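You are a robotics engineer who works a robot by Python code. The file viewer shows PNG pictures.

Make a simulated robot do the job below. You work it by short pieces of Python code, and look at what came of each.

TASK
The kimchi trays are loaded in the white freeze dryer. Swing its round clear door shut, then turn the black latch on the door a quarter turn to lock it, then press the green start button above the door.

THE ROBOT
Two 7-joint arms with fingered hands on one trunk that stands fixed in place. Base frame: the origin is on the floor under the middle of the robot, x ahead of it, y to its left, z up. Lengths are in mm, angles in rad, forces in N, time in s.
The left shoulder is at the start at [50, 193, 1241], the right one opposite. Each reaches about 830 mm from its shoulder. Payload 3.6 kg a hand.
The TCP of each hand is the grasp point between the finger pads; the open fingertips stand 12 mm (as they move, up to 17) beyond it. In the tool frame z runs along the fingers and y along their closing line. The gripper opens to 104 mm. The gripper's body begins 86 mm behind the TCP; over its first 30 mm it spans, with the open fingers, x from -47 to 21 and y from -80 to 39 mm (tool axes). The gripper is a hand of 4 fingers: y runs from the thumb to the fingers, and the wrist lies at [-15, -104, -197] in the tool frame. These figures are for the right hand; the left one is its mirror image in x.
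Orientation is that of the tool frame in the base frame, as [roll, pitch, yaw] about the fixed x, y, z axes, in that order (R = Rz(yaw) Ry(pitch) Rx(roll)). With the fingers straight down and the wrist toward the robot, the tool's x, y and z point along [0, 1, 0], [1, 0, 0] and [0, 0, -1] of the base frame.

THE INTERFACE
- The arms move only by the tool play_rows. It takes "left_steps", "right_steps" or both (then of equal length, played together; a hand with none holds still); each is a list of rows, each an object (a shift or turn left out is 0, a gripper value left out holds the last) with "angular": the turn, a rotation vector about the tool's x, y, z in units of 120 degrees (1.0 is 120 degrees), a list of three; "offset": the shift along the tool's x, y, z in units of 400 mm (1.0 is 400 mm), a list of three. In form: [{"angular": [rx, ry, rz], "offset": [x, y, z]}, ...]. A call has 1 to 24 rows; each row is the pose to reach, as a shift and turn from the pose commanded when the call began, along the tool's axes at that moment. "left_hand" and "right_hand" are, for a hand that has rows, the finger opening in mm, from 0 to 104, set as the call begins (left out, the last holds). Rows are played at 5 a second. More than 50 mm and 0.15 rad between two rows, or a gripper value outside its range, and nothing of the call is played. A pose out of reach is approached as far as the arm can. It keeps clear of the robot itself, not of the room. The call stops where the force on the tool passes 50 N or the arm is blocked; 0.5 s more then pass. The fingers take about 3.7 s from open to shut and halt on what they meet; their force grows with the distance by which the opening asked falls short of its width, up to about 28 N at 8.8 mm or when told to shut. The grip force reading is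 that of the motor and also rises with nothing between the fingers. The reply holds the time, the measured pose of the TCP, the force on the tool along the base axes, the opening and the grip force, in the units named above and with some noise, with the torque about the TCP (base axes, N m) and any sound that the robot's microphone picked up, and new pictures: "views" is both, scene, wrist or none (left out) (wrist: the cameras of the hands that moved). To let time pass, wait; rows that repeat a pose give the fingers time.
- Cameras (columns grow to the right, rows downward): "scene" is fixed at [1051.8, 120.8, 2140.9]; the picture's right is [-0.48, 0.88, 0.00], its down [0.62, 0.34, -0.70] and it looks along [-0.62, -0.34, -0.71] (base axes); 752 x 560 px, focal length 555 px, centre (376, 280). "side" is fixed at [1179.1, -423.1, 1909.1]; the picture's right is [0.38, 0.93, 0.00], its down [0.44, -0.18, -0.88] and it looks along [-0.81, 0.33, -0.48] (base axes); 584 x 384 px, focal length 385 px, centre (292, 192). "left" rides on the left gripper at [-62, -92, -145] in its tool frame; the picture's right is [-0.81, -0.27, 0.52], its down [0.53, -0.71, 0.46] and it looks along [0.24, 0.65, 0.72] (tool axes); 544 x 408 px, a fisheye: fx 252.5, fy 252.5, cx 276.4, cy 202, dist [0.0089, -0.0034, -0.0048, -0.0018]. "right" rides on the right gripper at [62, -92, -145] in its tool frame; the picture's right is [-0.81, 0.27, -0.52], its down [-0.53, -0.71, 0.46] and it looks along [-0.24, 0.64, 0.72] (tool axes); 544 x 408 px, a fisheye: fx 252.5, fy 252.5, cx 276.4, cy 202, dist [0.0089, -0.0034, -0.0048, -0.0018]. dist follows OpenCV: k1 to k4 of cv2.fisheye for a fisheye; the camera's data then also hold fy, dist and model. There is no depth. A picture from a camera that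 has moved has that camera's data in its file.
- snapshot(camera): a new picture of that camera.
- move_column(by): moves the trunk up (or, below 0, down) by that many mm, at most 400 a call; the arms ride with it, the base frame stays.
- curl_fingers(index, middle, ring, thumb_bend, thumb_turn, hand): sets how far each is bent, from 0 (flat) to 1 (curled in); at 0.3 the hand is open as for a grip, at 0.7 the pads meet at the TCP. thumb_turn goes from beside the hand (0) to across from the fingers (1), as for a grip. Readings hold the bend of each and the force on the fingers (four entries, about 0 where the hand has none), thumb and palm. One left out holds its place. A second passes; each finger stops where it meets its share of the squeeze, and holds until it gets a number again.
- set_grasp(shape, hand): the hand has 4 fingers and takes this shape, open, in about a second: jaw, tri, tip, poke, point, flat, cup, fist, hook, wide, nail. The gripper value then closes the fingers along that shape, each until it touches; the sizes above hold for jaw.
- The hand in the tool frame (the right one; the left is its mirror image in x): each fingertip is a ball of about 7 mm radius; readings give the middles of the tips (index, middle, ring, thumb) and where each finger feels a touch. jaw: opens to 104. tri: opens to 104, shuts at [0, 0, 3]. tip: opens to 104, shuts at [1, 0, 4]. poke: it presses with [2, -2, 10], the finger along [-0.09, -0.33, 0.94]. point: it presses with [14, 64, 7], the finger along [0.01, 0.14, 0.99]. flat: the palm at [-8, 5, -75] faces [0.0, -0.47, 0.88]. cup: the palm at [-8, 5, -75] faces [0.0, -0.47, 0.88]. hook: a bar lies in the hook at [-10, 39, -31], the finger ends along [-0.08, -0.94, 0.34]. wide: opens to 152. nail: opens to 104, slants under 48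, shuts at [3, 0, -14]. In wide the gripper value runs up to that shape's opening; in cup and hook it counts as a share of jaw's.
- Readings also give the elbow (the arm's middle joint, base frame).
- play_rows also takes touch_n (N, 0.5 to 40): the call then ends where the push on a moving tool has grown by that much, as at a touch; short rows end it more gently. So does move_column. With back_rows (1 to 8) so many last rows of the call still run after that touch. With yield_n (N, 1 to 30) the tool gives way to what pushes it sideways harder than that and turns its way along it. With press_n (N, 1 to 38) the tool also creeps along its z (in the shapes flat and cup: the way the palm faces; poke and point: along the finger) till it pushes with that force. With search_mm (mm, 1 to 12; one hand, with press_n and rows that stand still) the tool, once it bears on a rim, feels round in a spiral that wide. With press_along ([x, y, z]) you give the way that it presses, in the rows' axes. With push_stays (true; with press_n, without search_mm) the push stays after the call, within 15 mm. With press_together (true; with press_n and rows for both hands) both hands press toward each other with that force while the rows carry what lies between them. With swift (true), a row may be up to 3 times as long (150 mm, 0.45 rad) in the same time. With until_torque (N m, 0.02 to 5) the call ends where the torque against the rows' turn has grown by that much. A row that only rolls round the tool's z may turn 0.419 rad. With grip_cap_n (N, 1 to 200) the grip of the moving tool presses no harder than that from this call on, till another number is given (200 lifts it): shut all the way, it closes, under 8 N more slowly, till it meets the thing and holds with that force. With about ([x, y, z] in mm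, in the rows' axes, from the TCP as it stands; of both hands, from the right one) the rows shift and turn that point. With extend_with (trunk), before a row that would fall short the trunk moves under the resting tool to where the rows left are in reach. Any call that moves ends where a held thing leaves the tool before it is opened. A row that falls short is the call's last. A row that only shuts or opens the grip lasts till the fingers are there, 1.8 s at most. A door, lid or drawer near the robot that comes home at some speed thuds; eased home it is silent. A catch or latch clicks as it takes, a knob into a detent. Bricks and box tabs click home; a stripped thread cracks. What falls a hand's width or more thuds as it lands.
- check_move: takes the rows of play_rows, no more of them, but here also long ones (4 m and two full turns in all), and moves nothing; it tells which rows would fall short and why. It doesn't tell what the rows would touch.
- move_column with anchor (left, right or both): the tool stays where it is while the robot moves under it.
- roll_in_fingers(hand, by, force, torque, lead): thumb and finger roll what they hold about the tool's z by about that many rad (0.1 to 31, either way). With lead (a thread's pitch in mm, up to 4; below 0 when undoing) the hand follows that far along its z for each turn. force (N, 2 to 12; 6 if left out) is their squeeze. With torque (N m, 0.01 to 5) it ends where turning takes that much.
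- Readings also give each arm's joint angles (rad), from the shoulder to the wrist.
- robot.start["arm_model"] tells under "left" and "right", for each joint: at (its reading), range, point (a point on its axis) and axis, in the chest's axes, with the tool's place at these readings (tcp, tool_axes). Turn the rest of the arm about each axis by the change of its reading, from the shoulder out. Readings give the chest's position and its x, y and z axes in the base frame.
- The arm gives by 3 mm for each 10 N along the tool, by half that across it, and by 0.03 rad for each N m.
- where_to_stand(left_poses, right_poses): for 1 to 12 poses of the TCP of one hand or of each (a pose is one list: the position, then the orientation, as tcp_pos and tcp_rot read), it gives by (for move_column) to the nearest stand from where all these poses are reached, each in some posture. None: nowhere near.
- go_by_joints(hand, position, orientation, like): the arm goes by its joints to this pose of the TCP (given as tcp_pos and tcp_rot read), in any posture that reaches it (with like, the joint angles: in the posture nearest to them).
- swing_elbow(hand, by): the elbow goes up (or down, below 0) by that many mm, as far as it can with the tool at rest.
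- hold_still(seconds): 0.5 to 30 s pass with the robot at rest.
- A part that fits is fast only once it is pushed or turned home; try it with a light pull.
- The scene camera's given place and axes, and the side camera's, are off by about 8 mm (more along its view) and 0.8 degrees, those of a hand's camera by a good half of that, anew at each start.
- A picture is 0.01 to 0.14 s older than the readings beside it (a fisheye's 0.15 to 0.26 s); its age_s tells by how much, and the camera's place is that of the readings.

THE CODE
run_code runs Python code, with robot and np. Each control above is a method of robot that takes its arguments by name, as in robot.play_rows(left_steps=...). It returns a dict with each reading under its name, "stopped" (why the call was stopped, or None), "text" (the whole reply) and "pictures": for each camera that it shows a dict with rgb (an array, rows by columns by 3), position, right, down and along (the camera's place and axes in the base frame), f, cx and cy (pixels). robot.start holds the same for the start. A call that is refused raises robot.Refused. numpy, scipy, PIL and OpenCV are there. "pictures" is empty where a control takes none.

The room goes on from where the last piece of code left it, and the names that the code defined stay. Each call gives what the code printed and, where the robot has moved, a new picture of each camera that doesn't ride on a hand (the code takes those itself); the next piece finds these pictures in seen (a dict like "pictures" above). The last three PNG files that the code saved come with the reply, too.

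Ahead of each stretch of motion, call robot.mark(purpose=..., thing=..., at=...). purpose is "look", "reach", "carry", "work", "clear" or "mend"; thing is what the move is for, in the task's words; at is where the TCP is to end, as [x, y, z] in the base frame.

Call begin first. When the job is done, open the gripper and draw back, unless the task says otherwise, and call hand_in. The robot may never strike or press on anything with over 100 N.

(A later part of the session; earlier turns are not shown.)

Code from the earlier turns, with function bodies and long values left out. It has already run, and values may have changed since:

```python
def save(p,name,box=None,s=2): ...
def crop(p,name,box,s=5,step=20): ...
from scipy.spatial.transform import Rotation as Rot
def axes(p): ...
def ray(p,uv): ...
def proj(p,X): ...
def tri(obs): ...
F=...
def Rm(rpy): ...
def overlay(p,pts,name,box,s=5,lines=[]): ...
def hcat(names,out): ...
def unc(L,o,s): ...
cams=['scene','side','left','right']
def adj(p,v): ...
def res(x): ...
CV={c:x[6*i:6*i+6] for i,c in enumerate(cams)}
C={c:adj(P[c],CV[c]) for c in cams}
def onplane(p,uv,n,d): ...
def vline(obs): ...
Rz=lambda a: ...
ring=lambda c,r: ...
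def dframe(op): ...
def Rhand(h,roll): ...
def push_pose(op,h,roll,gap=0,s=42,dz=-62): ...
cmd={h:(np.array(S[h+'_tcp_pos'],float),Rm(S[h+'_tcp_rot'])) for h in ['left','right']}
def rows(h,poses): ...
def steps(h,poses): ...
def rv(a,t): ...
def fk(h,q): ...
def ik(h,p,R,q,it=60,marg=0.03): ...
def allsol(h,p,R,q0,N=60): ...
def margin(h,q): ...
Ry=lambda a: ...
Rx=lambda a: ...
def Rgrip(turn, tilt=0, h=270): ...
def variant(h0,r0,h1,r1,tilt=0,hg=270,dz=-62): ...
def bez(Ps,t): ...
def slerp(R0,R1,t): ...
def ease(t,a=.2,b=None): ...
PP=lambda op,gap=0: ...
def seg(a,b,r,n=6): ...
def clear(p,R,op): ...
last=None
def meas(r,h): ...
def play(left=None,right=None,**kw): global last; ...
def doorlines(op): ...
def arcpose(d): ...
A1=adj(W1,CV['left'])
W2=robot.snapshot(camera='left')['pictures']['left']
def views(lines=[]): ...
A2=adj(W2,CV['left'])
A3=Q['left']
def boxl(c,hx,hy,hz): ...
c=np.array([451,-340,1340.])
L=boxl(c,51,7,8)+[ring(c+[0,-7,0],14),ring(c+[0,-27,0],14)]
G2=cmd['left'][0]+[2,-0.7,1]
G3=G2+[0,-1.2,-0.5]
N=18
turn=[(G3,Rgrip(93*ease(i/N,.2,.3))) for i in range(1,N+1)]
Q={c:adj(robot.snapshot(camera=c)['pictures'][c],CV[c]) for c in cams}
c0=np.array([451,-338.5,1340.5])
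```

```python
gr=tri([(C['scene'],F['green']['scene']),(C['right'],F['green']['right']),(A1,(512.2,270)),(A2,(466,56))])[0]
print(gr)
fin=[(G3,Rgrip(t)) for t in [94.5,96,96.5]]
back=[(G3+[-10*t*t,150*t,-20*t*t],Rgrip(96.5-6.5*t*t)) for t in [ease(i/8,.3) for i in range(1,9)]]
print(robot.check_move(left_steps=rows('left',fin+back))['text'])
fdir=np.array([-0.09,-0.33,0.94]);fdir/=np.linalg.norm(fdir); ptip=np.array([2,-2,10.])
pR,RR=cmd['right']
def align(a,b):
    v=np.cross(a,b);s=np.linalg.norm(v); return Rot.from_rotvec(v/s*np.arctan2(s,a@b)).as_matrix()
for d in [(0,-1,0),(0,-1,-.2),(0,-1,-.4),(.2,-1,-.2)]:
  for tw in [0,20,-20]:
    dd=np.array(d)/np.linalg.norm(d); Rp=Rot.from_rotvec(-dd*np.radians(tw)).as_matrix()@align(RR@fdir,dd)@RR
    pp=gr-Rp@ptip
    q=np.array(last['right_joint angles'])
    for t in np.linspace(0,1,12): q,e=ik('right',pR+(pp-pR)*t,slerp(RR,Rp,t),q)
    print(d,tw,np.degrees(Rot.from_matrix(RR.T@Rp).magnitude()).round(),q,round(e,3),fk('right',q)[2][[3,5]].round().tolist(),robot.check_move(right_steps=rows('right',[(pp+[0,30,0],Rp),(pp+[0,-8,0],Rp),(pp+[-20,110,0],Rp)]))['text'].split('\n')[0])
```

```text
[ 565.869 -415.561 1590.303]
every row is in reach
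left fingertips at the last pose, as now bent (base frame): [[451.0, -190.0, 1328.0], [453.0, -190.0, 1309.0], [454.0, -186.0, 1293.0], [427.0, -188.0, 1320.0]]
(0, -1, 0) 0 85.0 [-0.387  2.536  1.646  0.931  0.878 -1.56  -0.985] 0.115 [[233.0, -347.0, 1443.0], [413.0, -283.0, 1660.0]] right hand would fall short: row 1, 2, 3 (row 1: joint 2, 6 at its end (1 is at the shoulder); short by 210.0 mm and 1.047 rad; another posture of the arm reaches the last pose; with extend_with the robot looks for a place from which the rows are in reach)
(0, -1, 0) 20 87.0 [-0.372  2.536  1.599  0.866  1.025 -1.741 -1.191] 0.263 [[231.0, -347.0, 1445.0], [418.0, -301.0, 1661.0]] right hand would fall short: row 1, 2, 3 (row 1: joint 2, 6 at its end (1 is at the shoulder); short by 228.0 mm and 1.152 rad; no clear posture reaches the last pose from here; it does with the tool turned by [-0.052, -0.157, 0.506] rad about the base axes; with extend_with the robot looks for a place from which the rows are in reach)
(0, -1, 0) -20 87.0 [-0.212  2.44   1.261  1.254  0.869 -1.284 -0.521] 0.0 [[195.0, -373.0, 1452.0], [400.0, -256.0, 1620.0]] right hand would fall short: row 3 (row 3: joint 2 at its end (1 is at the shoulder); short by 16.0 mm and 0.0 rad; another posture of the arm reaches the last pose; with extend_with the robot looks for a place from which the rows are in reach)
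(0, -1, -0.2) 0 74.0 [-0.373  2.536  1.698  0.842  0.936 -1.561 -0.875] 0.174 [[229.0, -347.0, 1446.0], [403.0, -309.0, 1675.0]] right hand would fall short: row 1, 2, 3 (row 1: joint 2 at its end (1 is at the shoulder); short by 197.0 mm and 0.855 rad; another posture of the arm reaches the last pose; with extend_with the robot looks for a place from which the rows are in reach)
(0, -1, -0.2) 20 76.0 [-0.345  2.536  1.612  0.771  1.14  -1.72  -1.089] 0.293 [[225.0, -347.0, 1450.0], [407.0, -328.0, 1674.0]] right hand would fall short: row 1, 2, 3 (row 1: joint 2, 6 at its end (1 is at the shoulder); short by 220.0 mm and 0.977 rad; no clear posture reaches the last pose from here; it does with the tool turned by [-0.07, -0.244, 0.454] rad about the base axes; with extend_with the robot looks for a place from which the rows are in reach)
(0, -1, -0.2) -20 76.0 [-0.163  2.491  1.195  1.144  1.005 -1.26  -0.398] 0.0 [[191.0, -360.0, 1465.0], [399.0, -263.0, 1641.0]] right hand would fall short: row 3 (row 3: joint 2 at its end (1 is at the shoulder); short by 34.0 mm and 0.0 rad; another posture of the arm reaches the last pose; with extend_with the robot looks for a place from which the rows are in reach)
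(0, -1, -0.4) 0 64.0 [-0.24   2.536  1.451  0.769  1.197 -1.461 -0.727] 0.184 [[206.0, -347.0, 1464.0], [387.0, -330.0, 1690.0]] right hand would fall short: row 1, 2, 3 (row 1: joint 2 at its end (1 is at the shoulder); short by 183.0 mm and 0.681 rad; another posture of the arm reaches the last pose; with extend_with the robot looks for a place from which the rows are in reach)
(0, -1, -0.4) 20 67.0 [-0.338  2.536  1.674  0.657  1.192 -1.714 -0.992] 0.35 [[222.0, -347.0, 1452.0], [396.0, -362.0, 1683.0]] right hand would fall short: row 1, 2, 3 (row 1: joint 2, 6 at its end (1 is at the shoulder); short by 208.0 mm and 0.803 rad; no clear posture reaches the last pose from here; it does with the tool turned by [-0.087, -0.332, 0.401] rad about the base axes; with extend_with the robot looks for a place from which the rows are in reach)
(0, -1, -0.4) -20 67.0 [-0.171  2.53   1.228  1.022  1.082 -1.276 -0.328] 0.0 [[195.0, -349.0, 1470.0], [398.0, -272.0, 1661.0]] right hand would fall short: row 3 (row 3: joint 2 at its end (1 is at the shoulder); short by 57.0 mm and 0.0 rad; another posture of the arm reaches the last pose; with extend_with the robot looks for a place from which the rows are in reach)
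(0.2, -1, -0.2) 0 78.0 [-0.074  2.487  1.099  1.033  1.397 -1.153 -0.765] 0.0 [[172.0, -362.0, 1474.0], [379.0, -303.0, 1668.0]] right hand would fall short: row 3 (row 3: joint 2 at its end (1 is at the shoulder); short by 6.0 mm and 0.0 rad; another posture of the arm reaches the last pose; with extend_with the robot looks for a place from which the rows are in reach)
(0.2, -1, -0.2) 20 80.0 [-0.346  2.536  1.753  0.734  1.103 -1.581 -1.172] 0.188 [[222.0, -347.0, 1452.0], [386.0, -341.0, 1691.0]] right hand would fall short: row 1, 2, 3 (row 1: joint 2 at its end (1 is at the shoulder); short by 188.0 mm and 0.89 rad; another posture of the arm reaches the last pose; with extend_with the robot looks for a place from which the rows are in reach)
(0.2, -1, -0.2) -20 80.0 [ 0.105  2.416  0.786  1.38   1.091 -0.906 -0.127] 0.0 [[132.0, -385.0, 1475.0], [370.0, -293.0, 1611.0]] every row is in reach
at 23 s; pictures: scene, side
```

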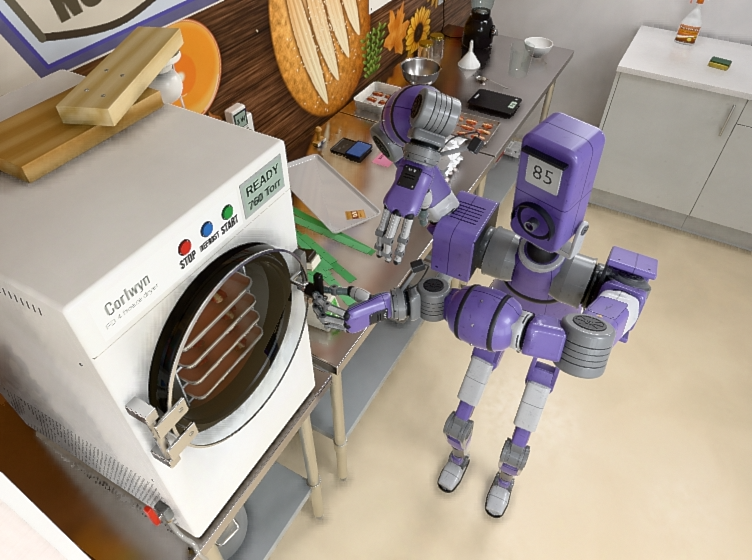

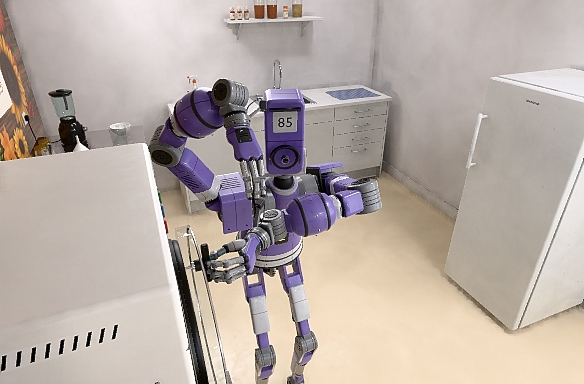

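```python
robot.mark(purpose='work',thing='black latch',at=[452,-335,1340])
r=play(left=fin,until_torque=0.4)
Rn=cmd['left'][1]; pn=cmd['left'][0]
back=[(pn,Rn)]*4+[(pn+[-10*t*t,150*t,-20*t*t],slerp(Rn,Rgrip(90),t*t)) for t in [ease(i/8,.4,.3) for i in range(1,9)]]
robot.mark(purpose='clear',thing='black latch',at=back[-1][0].round().tolist())
r=play(left=back,left_hand=70)
Q={c:adj(robot.snapshot(camera=c)['pictures'][c],CV[c]) for c in cams}
views([np.array([c0+[0,0,t] for t in np.linspace(-52,52,9)])])
```

```text
clock: 24.1
left_tcp_pos: [453.9, -334.4, 1339.4]
left_tcp_rot: [-1.601, 1.462, 3.12]
left_ft_force: [3.0, 3.2, 1.8]
left_torque: [0.04, -0.23, 0.05]
left_finger_gap: 8.4
left_grasp_force: 27.9
left_shape: jaw
left_bend: [0.69, 0.66, 0.66, 0.64, 1.0]
left_finger forces: [15.6, 10.7, 6.2, 0.0, 28.6, 0.0]
left_fingertips: [[-6.7, 9.2, 3.9], [10.3, 11.6, 3.4], [27.7, 13.3, -0.1], [0.5, -14.5, 3.5]]
left_touch: [[-7.0, 5.1, 3.3], [10.0, 8.1, 6.2], [27.6, 9.7, 0.4], [-0.8, -9.6, 3.1]]
left_joint angles: [2.342, -0.045, -1.658, 1.625, 0.367, -0.707, -2.953]
left_elbow: [336.3, 146.3, 1360.2]
right_tcp_pos: [362.8, -192.3, 1476.1]
right_tcp_rot: [-3.141, 0.0, 1.569]
right_ft_force: [0.1, 0.4, 0.0]
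right_torque: [0.0, -0.03, 0.02]
right_finger_gap: 103.6
right_grasp_force: 0.1
right_shape: jaw
right_bend: [0.3, 0.3, 0.3, 0.3, 0.97]
right_finger forces: [0.1, 0.0, 0.0, 0.0, 0.0, 0.0]
right_fingertips: [[6.6, 58.3, 2.5], [-11.1, 58.8, 4.1], [-27.8, 58.4, -0.1], [-0.5, -59.5, 2.3]]
right_joint angles: [0.291, 2.484, 0.983, 1.496, 2.206, -1.632, 0.658]
right_elbow: [87.2, -363.3, 1500.3]
left joints allow a turn about the tool's z of: [2.443, -0.524]
trunk travel left (down, up): [-467.0, 69.0]
chest position: [31.7, 1.1, 1247.2]
chest axes: [[0.9341, -0.0002, -0.357], [0.0, 1.0, -0.0005], [0.357, 0.0005, 0.9341]]
clock: 28.8
left_tcp_pos: [441.8, -186.0, 1320.0]
left_tcp_rot: [-3.094, 1.567, 1.619]
left_ft_force: [-0.4, -0.2, -0.6]
left_torque: [0.02, 0.02, -0.01]
left_finger_gap: 67.5
left_grasp_force: 0.1
left_shape: jaw
left_bend: [0.43, 0.43, 0.43, 0.45, 0.99]
left_finger forces: [0.1, 0.1, 0.0, 0.0, 0.1, 0.0]
left_fingertips: [[-5.4, 41.3, 3.8], [11.0, 42.2, 4.6], [28.1, 43.1, 0.8], [0.2, -42.6, 2.5]]
left_joint angles: [2.506, 0.391, -1.918, 2.117, -0.014, -0.71, -2.601]
left_elbow: [307.8, 286.8, 1393.4]
right_tcp_pos: [361.5, -192.3, 1475.6]
right_tcp_rot: [-3.141, 0.0, 1.569]
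right_ft_force: [0.2, -0.8, 0.1]
right_torque: [0.0, -0.01, 0.03]
right_finger_gap: 103.6
right_grasp_force: 0.0
right_shape: jaw
right_bend: [0.3, 0.3, 0.3, 0.3, 0.97]
right_finger forces: [0.0, 0.0, 0.1, 0.0, 0.0, 0.1]
right_fingertips: [[6.6, 58.3, 2.5], [-11.1, 58.8, 4.1], [-27.8, 58.4, -0.1], [-0.5, -59.5, 2.3]]
right_joint angles: [0.291, 2.484, 0.983, 1.496, 2.206, -1.632, 0.658]
right_elbow: [87.2, -363.3, 1500.3]
left joints allow a turn about the tool's z of: [2.967, -0.698]
trunk travel left (down, up): [-467.0, 69.0]
chest position: [31.9, -0.5, 1246.0]
chest axes: [[0.9341, 0.0, -0.357], [0.0, 1.0, 0.0001], [0.357, -0.0001, 0.9341]]
at 29 s; pictures: scene, side, a.png, b.png, c.png
```

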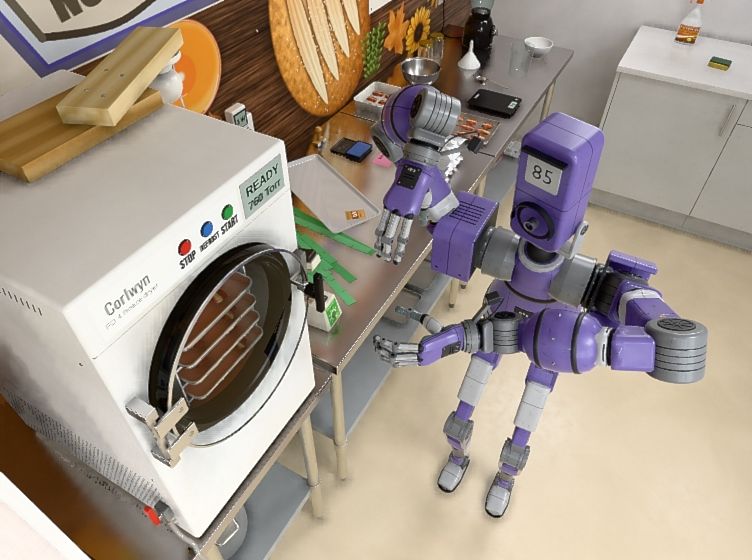

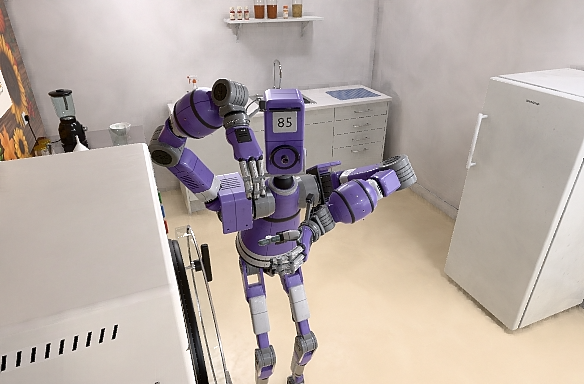

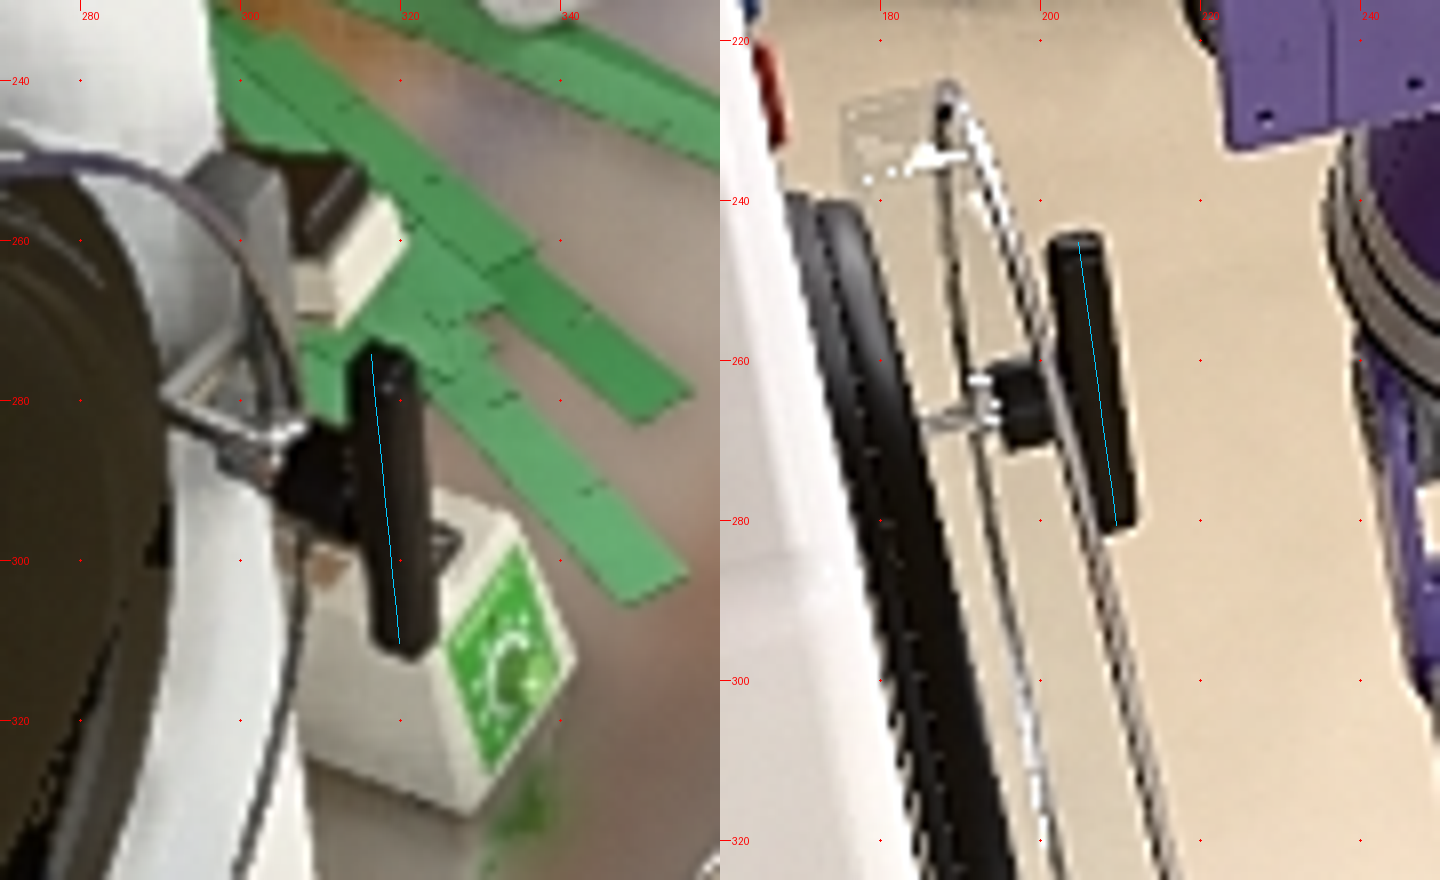

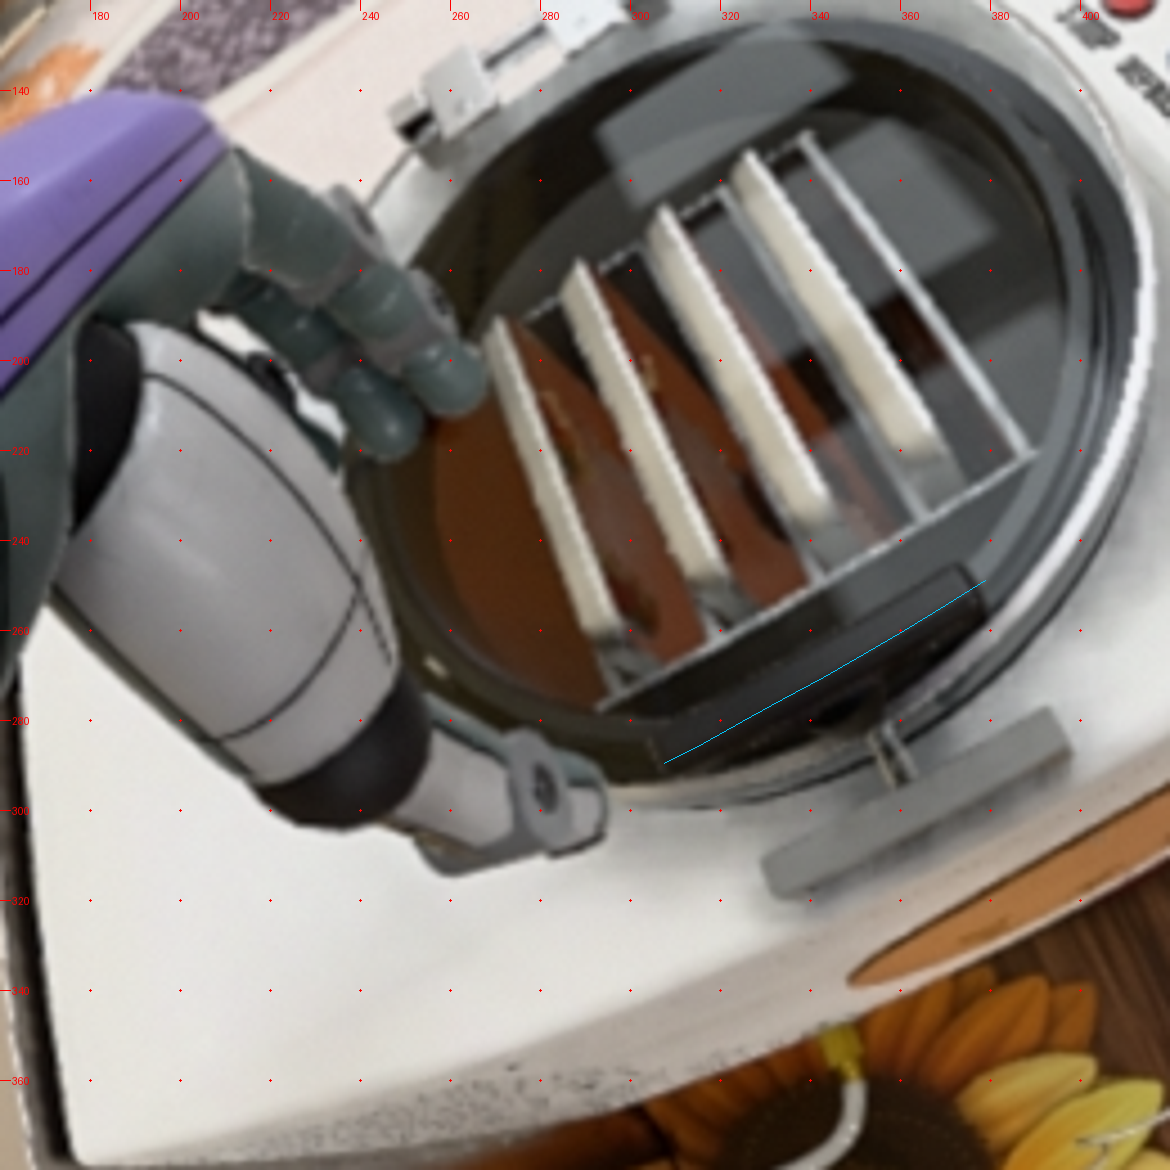

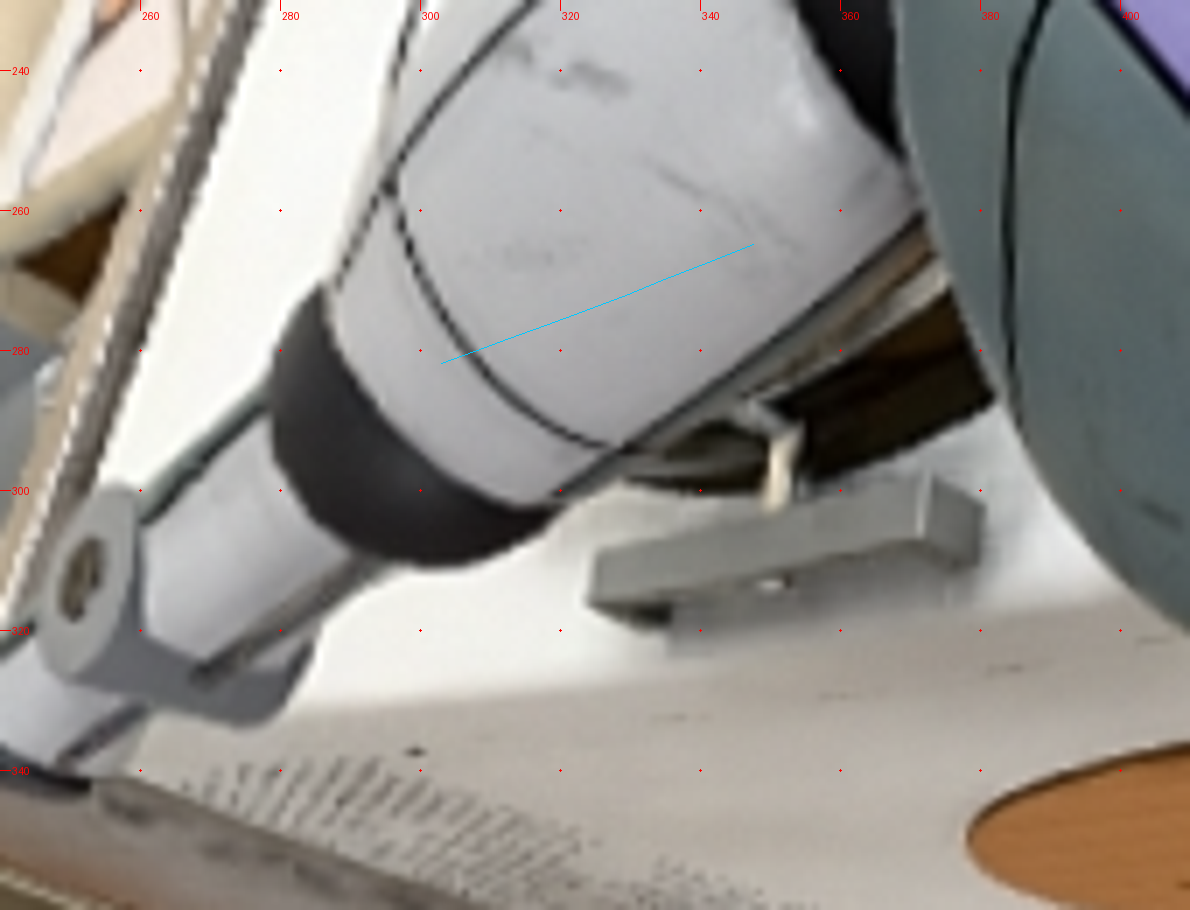

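```python
def boxd(Pn,lo,hi): return np.linalg.norm(np.maximum(np.maximum(np.array(lo)-Pn,Pn-np.array(hi)),0),axis=-1)
def envd(Pn):
    body=boxd(Pn,[395,-1000,890],[852,-420,1637])
    door=np.hypot(np.maximum(np.hypot(Pn[...,0]-627,Pn[...,2]-1341)-189,0),np.maximum(Pn[...,1]+369,0))
    return np.minimum(body,door)
corn=np.array([[a,b,c] for a in(-47,23) for b in(-55,41) for c in(-129,-70,-20)])
def plan(d,tw,N=16,gap=22):
    dd=np.array(d)/np.linalg.norm(d); Rp=Rot.from_rotvec(-dd*np.radians(tw)).as_matrix()@align(RR@fdir,dd)@RR
    pp=gr-Rp@ptip; pe=pp+[0,gap,0]
    return [(bez([pR,pR+[70,-25,50],pe+[-15,70,0],pe],ease(i/N,.2,.35)),slerp(RR,Rp,ease(i/(N-2),.2))) for i in range(1,N+1)],pp,Rp
for d,tw in [((0,-1,0),-30),((0,-1,-.15),-30),((.1,-1,-.15),-30),((0,-1,-.15),-40),((.1,-1,0),-25)]:
    path,pp,Rp=plan(d,tw)
    q=np.array(last['right_joint angles']);mn=[]
    for p,R in path+[(pp,Rp)]:
        q,e=ik('right',p,R,q);pts=fk('right',q)[2]
        fa=np.array([pts[3]+(pts[5]-pts[3])*t for t in np.linspace(0,1,8)])
        mn.append([envd(fa).min()-65,envd(p+R@[62,-92,-145])-25,envd(p+corn@R.T).min(),-e])
    print(d,tw,steps('right',path).max(0),np.min(mn,0),q,robot.check_move(right_steps=rows('right',path+[(pp+[0,-8,0],Rp),(pp+[0,30,0],Rp),(pp+[-60,150,-10],Rp)]))['text'].split('\n')[0])
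```

```text
(0, -1, 0) -30 [30.599  0.139] [63.575 75.198 10.737 -0.164] [-0.412  2.348  1.554  1.395  0.559 -1.332 -0.43 ] right hand would fall short: row 5, 6, 7, 8, 9, 10, 11, 12 (row 5: joint 2, 6 at its end (1 is at the shoulder); short by 20.0 mm and 0.105 rad; another posture of the arm reaches the last pose; with extend_with the robot looks for a place from which the rows are in reach)
(0, -1, -0.15) -30 [30.696  0.127] [64.392 87.8    5.501 -0.158] [-0.438  2.384  1.635  1.322  0.573 -1.374 -0.36 ] right hand would fall short: row 5, 6, 7, 8, 9, 10, 11, 19 (row 5: joint 2 at its end (1 is at the shoulder); short by 10.0 mm and 0.052 rad; another posture of the arm reaches the last pose; with extend_with the robot looks for a place from which the rows are in reach)
(0.1, -1, -0.15) -30 [30.602  0.13 ] [61.951 77.509  0.    -0.059] [-0.339  2.299  1.475  1.43   0.627 -1.241 -0.224] right hand would fall short: row 7 (row 7: joint 2 at its end (1 is at the shoulder); short by 21.0 mm and 0.087 rad; another posture of the arm reaches the last pose; with extend_with the robot looks for a place from which the rows are in reach)
(0, -1, -0.15) -40 [30.635  0.133] [63.218 75.834  7.375 -0.118] [-0.413  2.337  1.519  1.43   0.444 -1.332 -0.12 ] right hand would fall short: row 6, 7, 8, 9 (row 6: joint 2 at its end (1 is at the shoulder); short by 30.0 mm and 0.14 rad; another posture of the arm reaches the last pose; with extend_with the robot looks for a place from which the rows are in reach)
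(0.1, -1, 0) -25 [30.53  0.14] [61.713 72.257  3.925 -0.11 ] [-0.312  2.292  1.433  1.44   0.681 -1.217 -0.415] right hand would fall short: row 5, 6, 7, 8, 9 (row 5: joint 2 at its end (1 is at the shoulder); short by 4.0 mm and 0.017 rad; another posture of the arm reaches the last pose; with extend_with the robot looks for a place from which the rows are in reach)
at 29 s; pictures: scene, side
```

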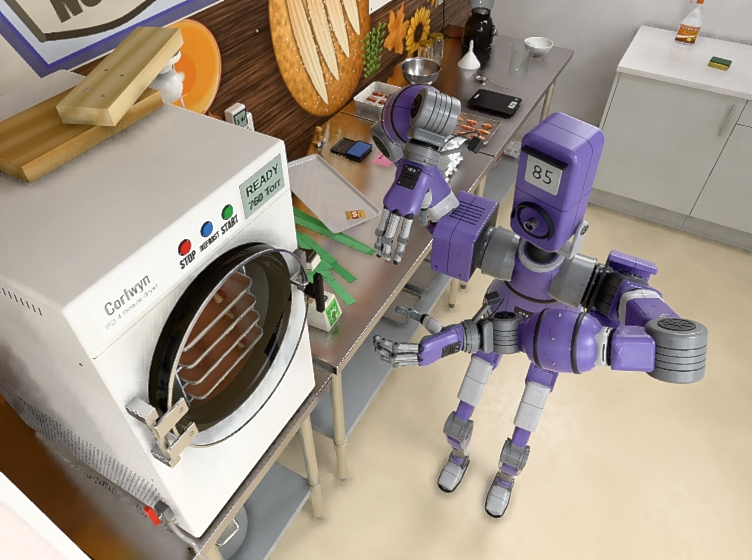

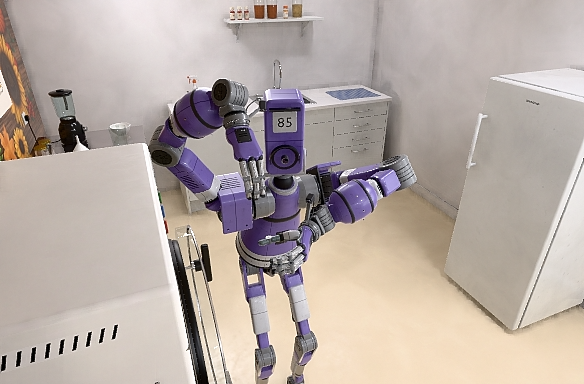

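```python
wr=np.array([-15,-104,-197.])
def plan(d,tw,N=16,gap=22,lead=0):
    dd=np.array(d)/np.linalg.norm(d); Rp=Rot.from_rotvec(-dd*np.radians(tw)).as_matrix()@align(RR@fdir,dd)@RR
    pp=gr-Rp@ptip; pe=pp+[0,gap,0]
    w0=pR+RR@wr; w1=pe+Rp@wr; out=[]
    for i in range(1,N+1):
        R=slerp(RR,Rp,ease(i/(N-1),.2,.25)); w=bez([w0,(w0+w1)/2+[0,-lead,0],w1],ease(i/N,.2,.3)); out.append((w-R@wr,R))
    return out,pp,Rp
for d,tw in [((0,-1,0),-30),((0,-1,-.15),-30),((.1,-1,-.1),-30),((.1,-1,-.1),-38),((.1,-1,0),-25),((.17,-1,-.1),-28)]:
    path,pp,Rp=plan(d,tw)
    q=np.array(last['right_joint angles']);mn=[]
    for p,R in path:
        q,e=ik('right',p,R,q);pts=fk('right',q)[2]
        fa=np.array([pts[3]+(pts[5]-pts[3])*t for t in np.linspace(0,1,8)])
        mn.append([envd(fa).min()-65,envd(p+R@[62,-92,-145])-25,envd(p+corn@R.T).min(),envd(p+R@ptip),-e])
    print(d,tw,steps('right',path).max(0),np.min(mn,0),q,robot.check_move(right_steps=rows('right',path+[(pp+[0,-8,0],Rp),(pp+[0,30,0],Rp),path[7]]))['text'].split('\n')[0])
for p,R in plan((.1,-1,-.1),-30)[0]: print(p.round(),envd(p+corn@R.T).min().round(),envd(p+R@ptip).round())
```

```text
(0, -1, 0) -30 [31.29   0.134] [100.869  92.537  31.676  26.439  -0.   ] [ 0.035  2.536  0.785  1.408  0.908 -1.102 -0.084] every row is in reach
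(0, -1, -0.15) -30 [30.338  0.123] [ 99.791 105.213  27.501  26.439  -0.001] [-0.003  2.536  0.869  1.337  0.954 -1.147 -0.039] every row is in reach
(0.1, -1, -0.1) -30 [31.666  0.129] [96.215 89.784 22.594 26.439 -0.   ] [ 0.13   2.522  0.665  1.47   0.911 -0.97   0.128] every row is in reach
(0.1, -1, -0.1) -38 [33.186  0.133] [96.729 81.847 23.272 25.413 -0.   ] [ 0.138  2.522  0.612  1.544  0.725 -0.999  0.38 ] every row is in reach
(0.1, -1, 0) -25 [31.462  0.135] [95.15  87.524 25.925 26.439 -0.   ] [ 0.122  2.514  0.688  1.458  0.968 -0.962 -0.075] every row is in reach
(0.17, -1, -0.1) -28 [32.05  0.13] [87.013 84.262 17.741 26.439 -0.   ] [ 0.144  2.463  0.682  1.514  0.869 -0.92   0.139] every row is in reach
[ 364. -197. 1475.] 149.0 202.0
[ 374. -210. 1474.] 137.0 185.0
[ 391. -231. 1474.] 117.0 159.0
[ 410. -255. 1476.] 96.0 128.0
[ 430. -279. 1482.] 80.0 100.0
[ 449. -300. 1490.] 70.0 75.0
[ 467. -319. 1500.] 66.0 54.0
[ 485. -337. 1513.] 54.0 38.0
[ 501. -351. 1527.] 43.0 30.0
[ 517. -363. 1543.] 34.0 34.0
[ 531. -373. 1560.] 28.0 39.0
[ 543. -379. 1576.] 25.0 33.0
[ 552. -382. 1587.] 24.0 29.0
[ 558. -383. 1593.] 23.0 28.0
[ 562. -384. 1594.] 23.0 27.0
[ 563. -384. 1594.] 23.0 26.0
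at 29 s; pictures: scene, side
```

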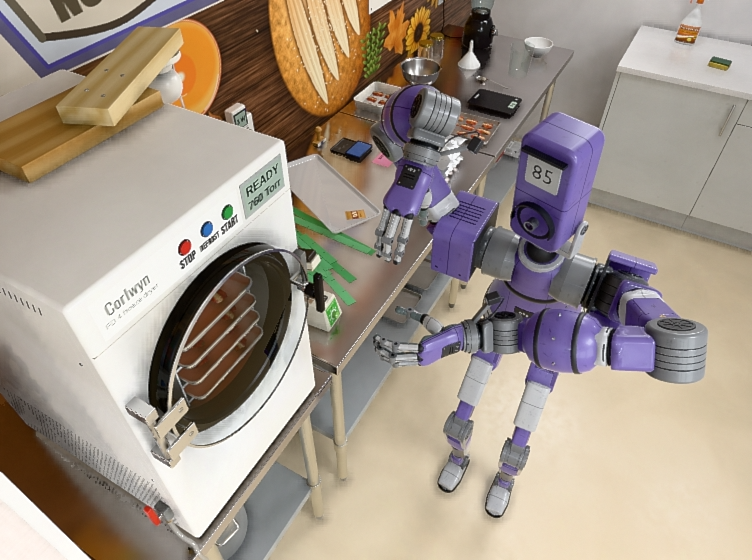

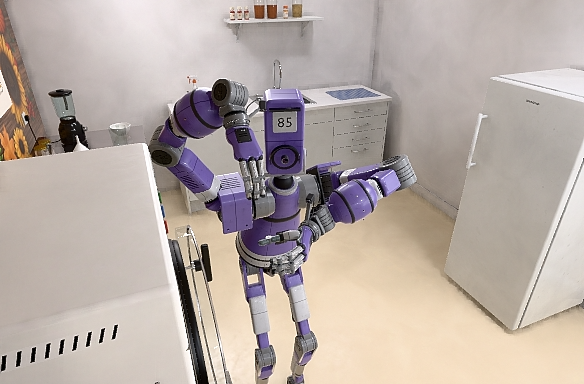

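```python
path,pp,Rp=plan((0.03,-1,-.03),-30,gap=24)
ck=robot.check_move(right_steps=rows('right',path+[(pp+[0,-8,0],Rp),(pp+[0,30,0],Rp),path[7]]))['text'];print(ck)
if ck.startswith('every row'):
    robot.mark(purpose='reach',thing='green start button',at=path[-1][0].round().tolist())
    r=robot.set_grasp(shape='poke',hand='right'); print(r['right_fingertips'],r['right_tcp_pos'],r['right_tcp_rot'])
    r=play(right=path)
    Q={c:adj(robot.snapshot(camera=c)['pictures'][c],CV[c]) for c in cams}
    m=meas(r,'right'); tp=m[0]+np.array(r['right_fingertips'])@m[1].T; print(tp,m[0]+m[1]@ptip)
    overlay(Q['scene'],[gr,*tp],'a.png',(170,140,340,270),s=7)
    overlay(Q['right'],[gr,*tp],'b.png',(170,150,400,340),s=5)
    overlay(Q['left'],[gr,*tp],'c.png',(380,60,544,220),s=6)
```

```text
every row is in reach
right fingertips at the last pose, as now bent (base frame): [[539.0, -327.0, 1517.0], [540.0, -339.0, 1529.0], [538.0, -348.0, 1544.0], [426.0, -348.0, 1497.0]]
[[1.2, 6.7, 4.3], [-9.3, -2.6, -45.2], [-25.2, -6.6, -51.5], [10.8, 0.4, -38.7]] [361.5, -192.2, 1475.6] [3.14, 0.0, 1.569]
clock: 34.0
left_tcp_pos: [441.8, -186.2, 1319.9]
left_tcp_rot: [-2.915, 1.567, 1.798]
left_ft_force: [0.4, -1.1, -0.5]
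left_torque: [0.02, 0.01, -0.01]
left_finger_gap: 67.5
left_grasp_force: 0.0
left_shape: jaw
left_bend: [0.43, 0.43, 0.43, 0.45, 0.99]
left_finger forces: [0.0, 0.1, 0.0, 0.0, 0.1, 0.0]
left_fingertips: [[-5.4, 41.3, 3.8], [11.0, 42.2, 4.6], [28.1, 43.1, 0.8], [0.2, -42.6, 2.5]]
left_joint angles: [2.505, 0.391, -1.918, 2.117, -0.014, -0.712, -2.601]
left_elbow: [306.7, 284.2, 1393.8]
right_tcp_pos: [563.4, -382.7, 1593.9]
right_tcp_rot: [1.721, 1.316, 0.522]
right_ft_force: [-0.3, -0.1, -0.1]
right_torque: [0.01, -0.02, 0.04]
right_finger_gap: 0.1
right_grasp_force: 0.0
right_shape: poke
right_bend: [0.71, 0.93, 0.95, 1.0, 1.0]
right_finger forces: [0.1, 0.0, 0.1, 0.0, 0.1, 0.0]
right_fingertips: [[2.4, 1.3, 3.4], [-9.6, -3.8, -47.4], [-25.7, -7.3, -54.9], [6.0, -3.2, -41.2]]
right_joint angles: [-0.052, 2.449, 0.984, 1.429, 0.806, -1.171, -0.124]
right_elbow: [167.2, -374.4, 1466.5]
right joints allow a turn about the tool's z of: [1.571, -0.524]
trunk travel left (down, up): [-467.0, 69.0]
chest position: [31.9, -0.5, 1246.0]
chest axes: [[0.9341, 0.0, -0.357], [0.0, 1.0, 0.0001], [0.357, -0.0001, 0.9341]]
[[ 566.349 -385.106 1591.773]
 [ 540.449 -341.179 1604.031]
 [ 531.011 -337.449 1619.022]
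 [ 546.678 -344.772 1588.85 ]] [ 565.704 -392.436 1591.089]
at 34 s; pictures: scene, side, a.png, b.png, c.png
```

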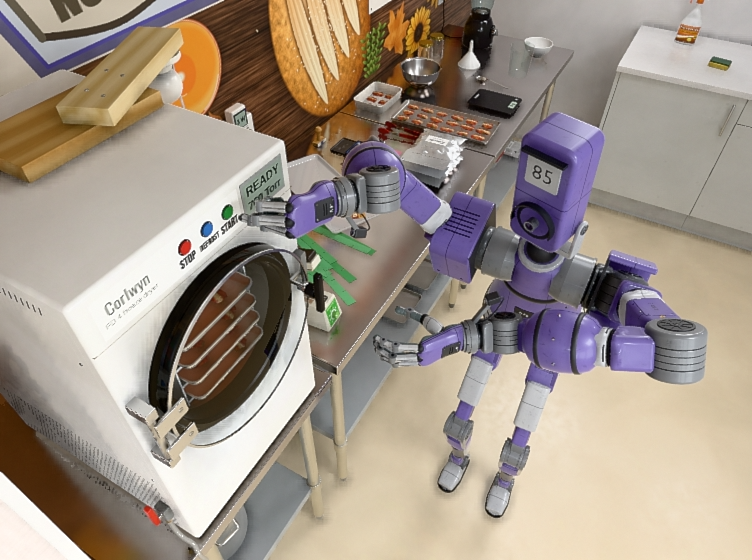

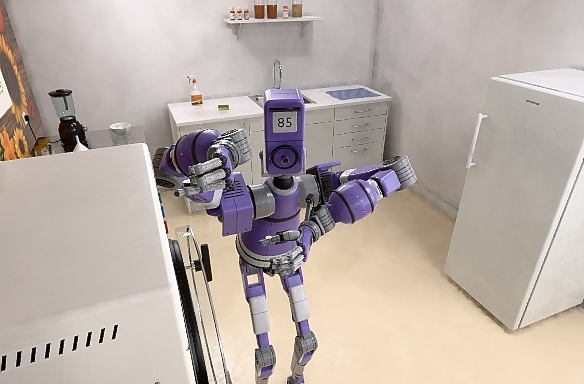

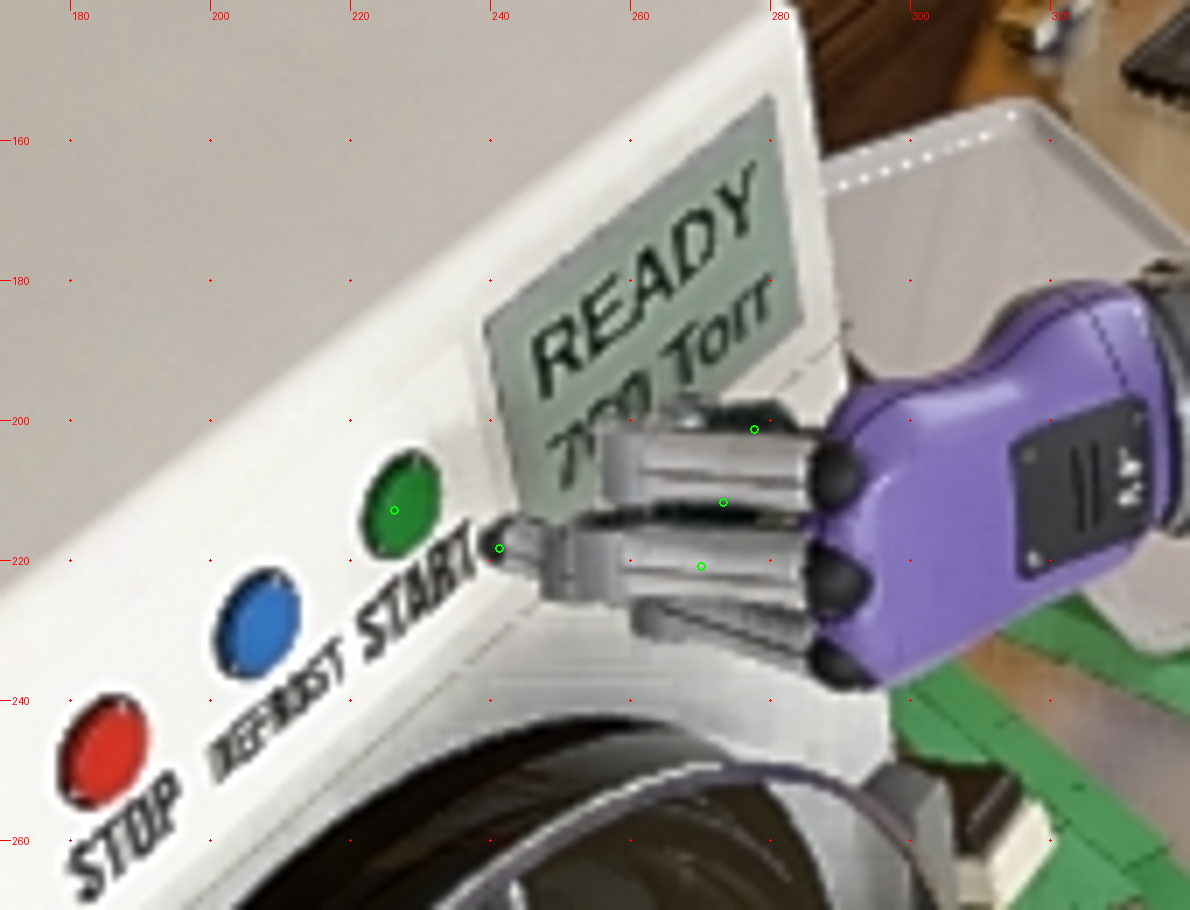

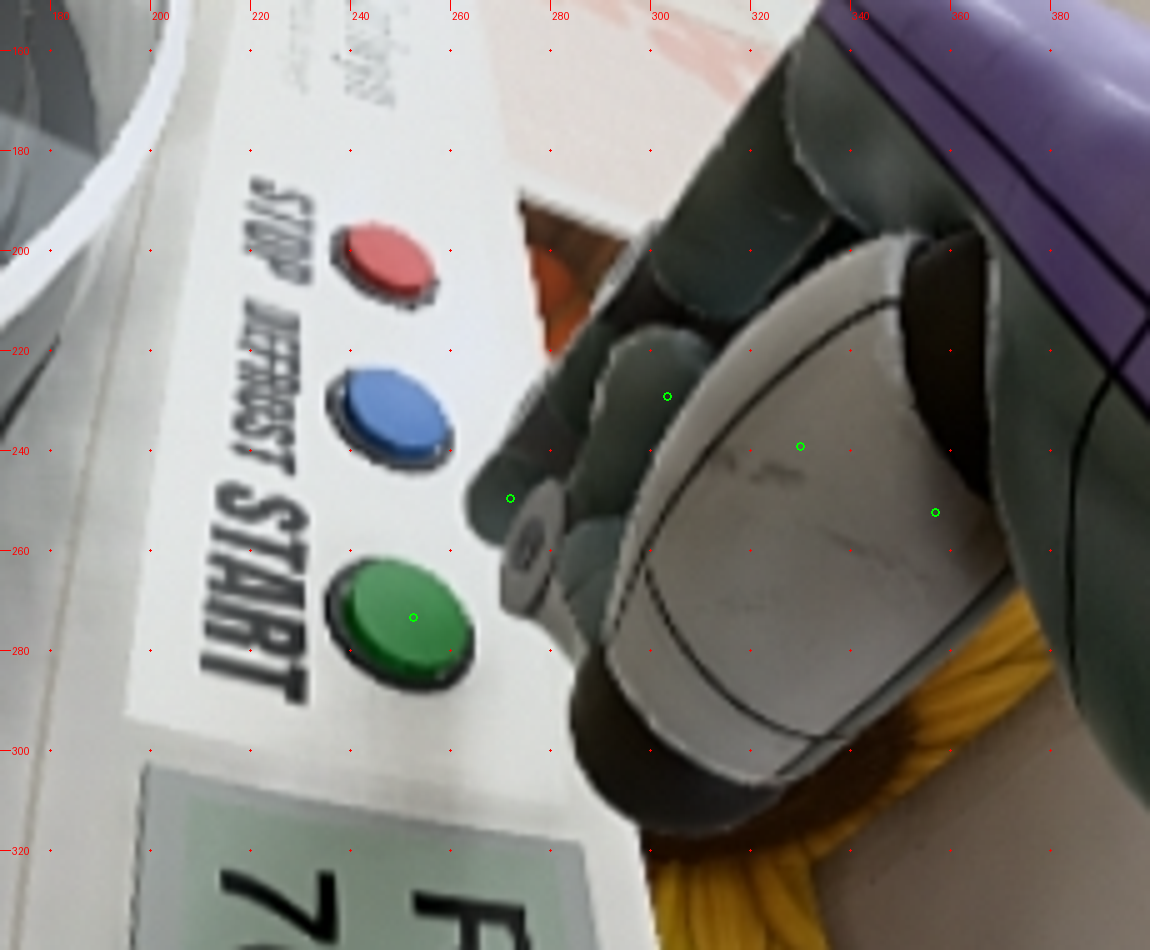

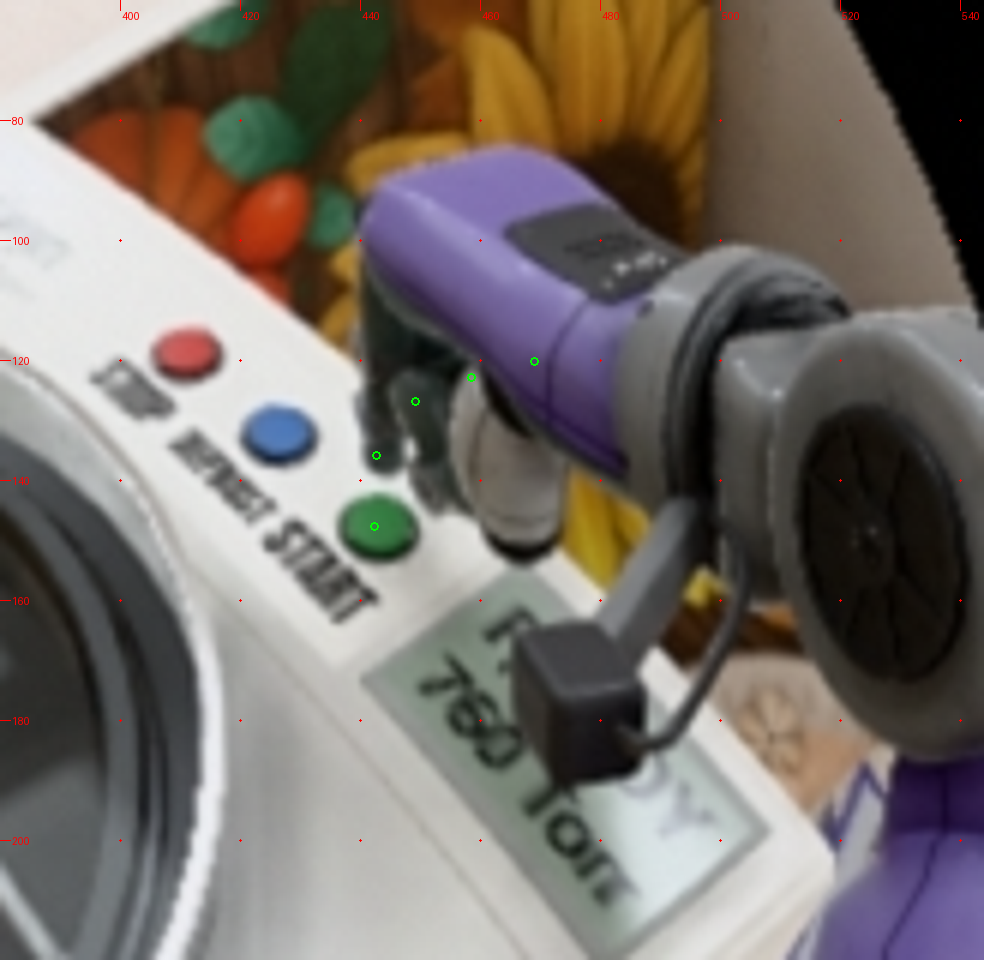

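```python
robot.mark(purpose='work',thing='green start button',at=(pp+[0,-3,0]).round().tolist())
o=np.array([-0.7,0,-1.0])
press=[(pp+o*min(1,(24-g)/15)+[0,g,0],Rp) for g in [19,14,9,5,2,0,-2,-4,-6,-8,-10, 2,16]]
r=play(right=press,touch_n=8,back_rows=2)
Q={c:adj(robot.snapshot(camera=c)['pictures'][c],CV[c]) for c in cams}
crop(Q['scene'],'a.png',(170,140,340,270),s=6)
crop(Q['right'],'b.png',(130,150,400,408),s=4)
```

```text
clock: 37.5
left_tcp_pos: [441.9, -185.6, 1319.8]
left_tcp_rot: [-2.915, 1.567, 1.798]
left_ft_force: [0.4, -0.4, 0.6]
left_torque: [-0.01, -0.01, 0.02]
left_finger_gap: 67.5
left_grasp_force: 0.0
left_shape: jaw
left_bend: [0.43, 0.43, 0.43, 0.45, 0.99]
left_finger forces: [0.0, 0.0, 0.0, 0.0, 0.0, 0.0]
left_fingertips: [[-5.4, 41.3, 3.8], [11.0, 42.2, 4.6], [28.1, 43.1, 0.8], [0.2, -42.6, 2.5]]
left_joint angles: [2.505, 0.391, -1.918, 2.117, -0.014, -0.712, -2.601]
left_elbow: [306.7, 284.2, 1393.8]
right_tcp_pos: [564.6, -395.2, 1593.2]
right_tcp_rot: [1.702, 1.319, 0.509]
right_ft_force: [-0.7, 1.2, 1.0]
right_torque: [0.0, 0.0, -0.01]
right_finger_gap: 0.1
right_grasp_force: 0.1
right_shape: poke
right_bend: [0.71, 0.93, 0.95, 1.0, 1.0]
right_finger forces: [0.0, 0.1, 0.0, 0.0, 0.1, 0.0]
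right_fingertips: [[2.4, 1.3, 3.4], [-9.6, -3.8, -47.4], [-25.7, -7.3, -54.9], [6.0, -3.2, -41.2]]
right_joint angles: [-0.044, 2.424, 0.969, 1.429, 0.806, -1.143, -0.138]
right_elbow: [166.5, -379.5, 1462.8]
right joints allow a turn about the tool's z of: [1.571, -0.524]
a touch in row 12; it went on from row 13
trunk travel left (down, up): [-467.0, 69.0]
chest position: [31.9, -0.1, 1246.0]
chest axes: [[0.9341, -0.0001, -0.3571], [0.0, 1.0, -0.0003], [0.3571, 0.0002, 0.9341]]
heard: click
at 38 s; pictures: scene, side, a.png, b.png
```

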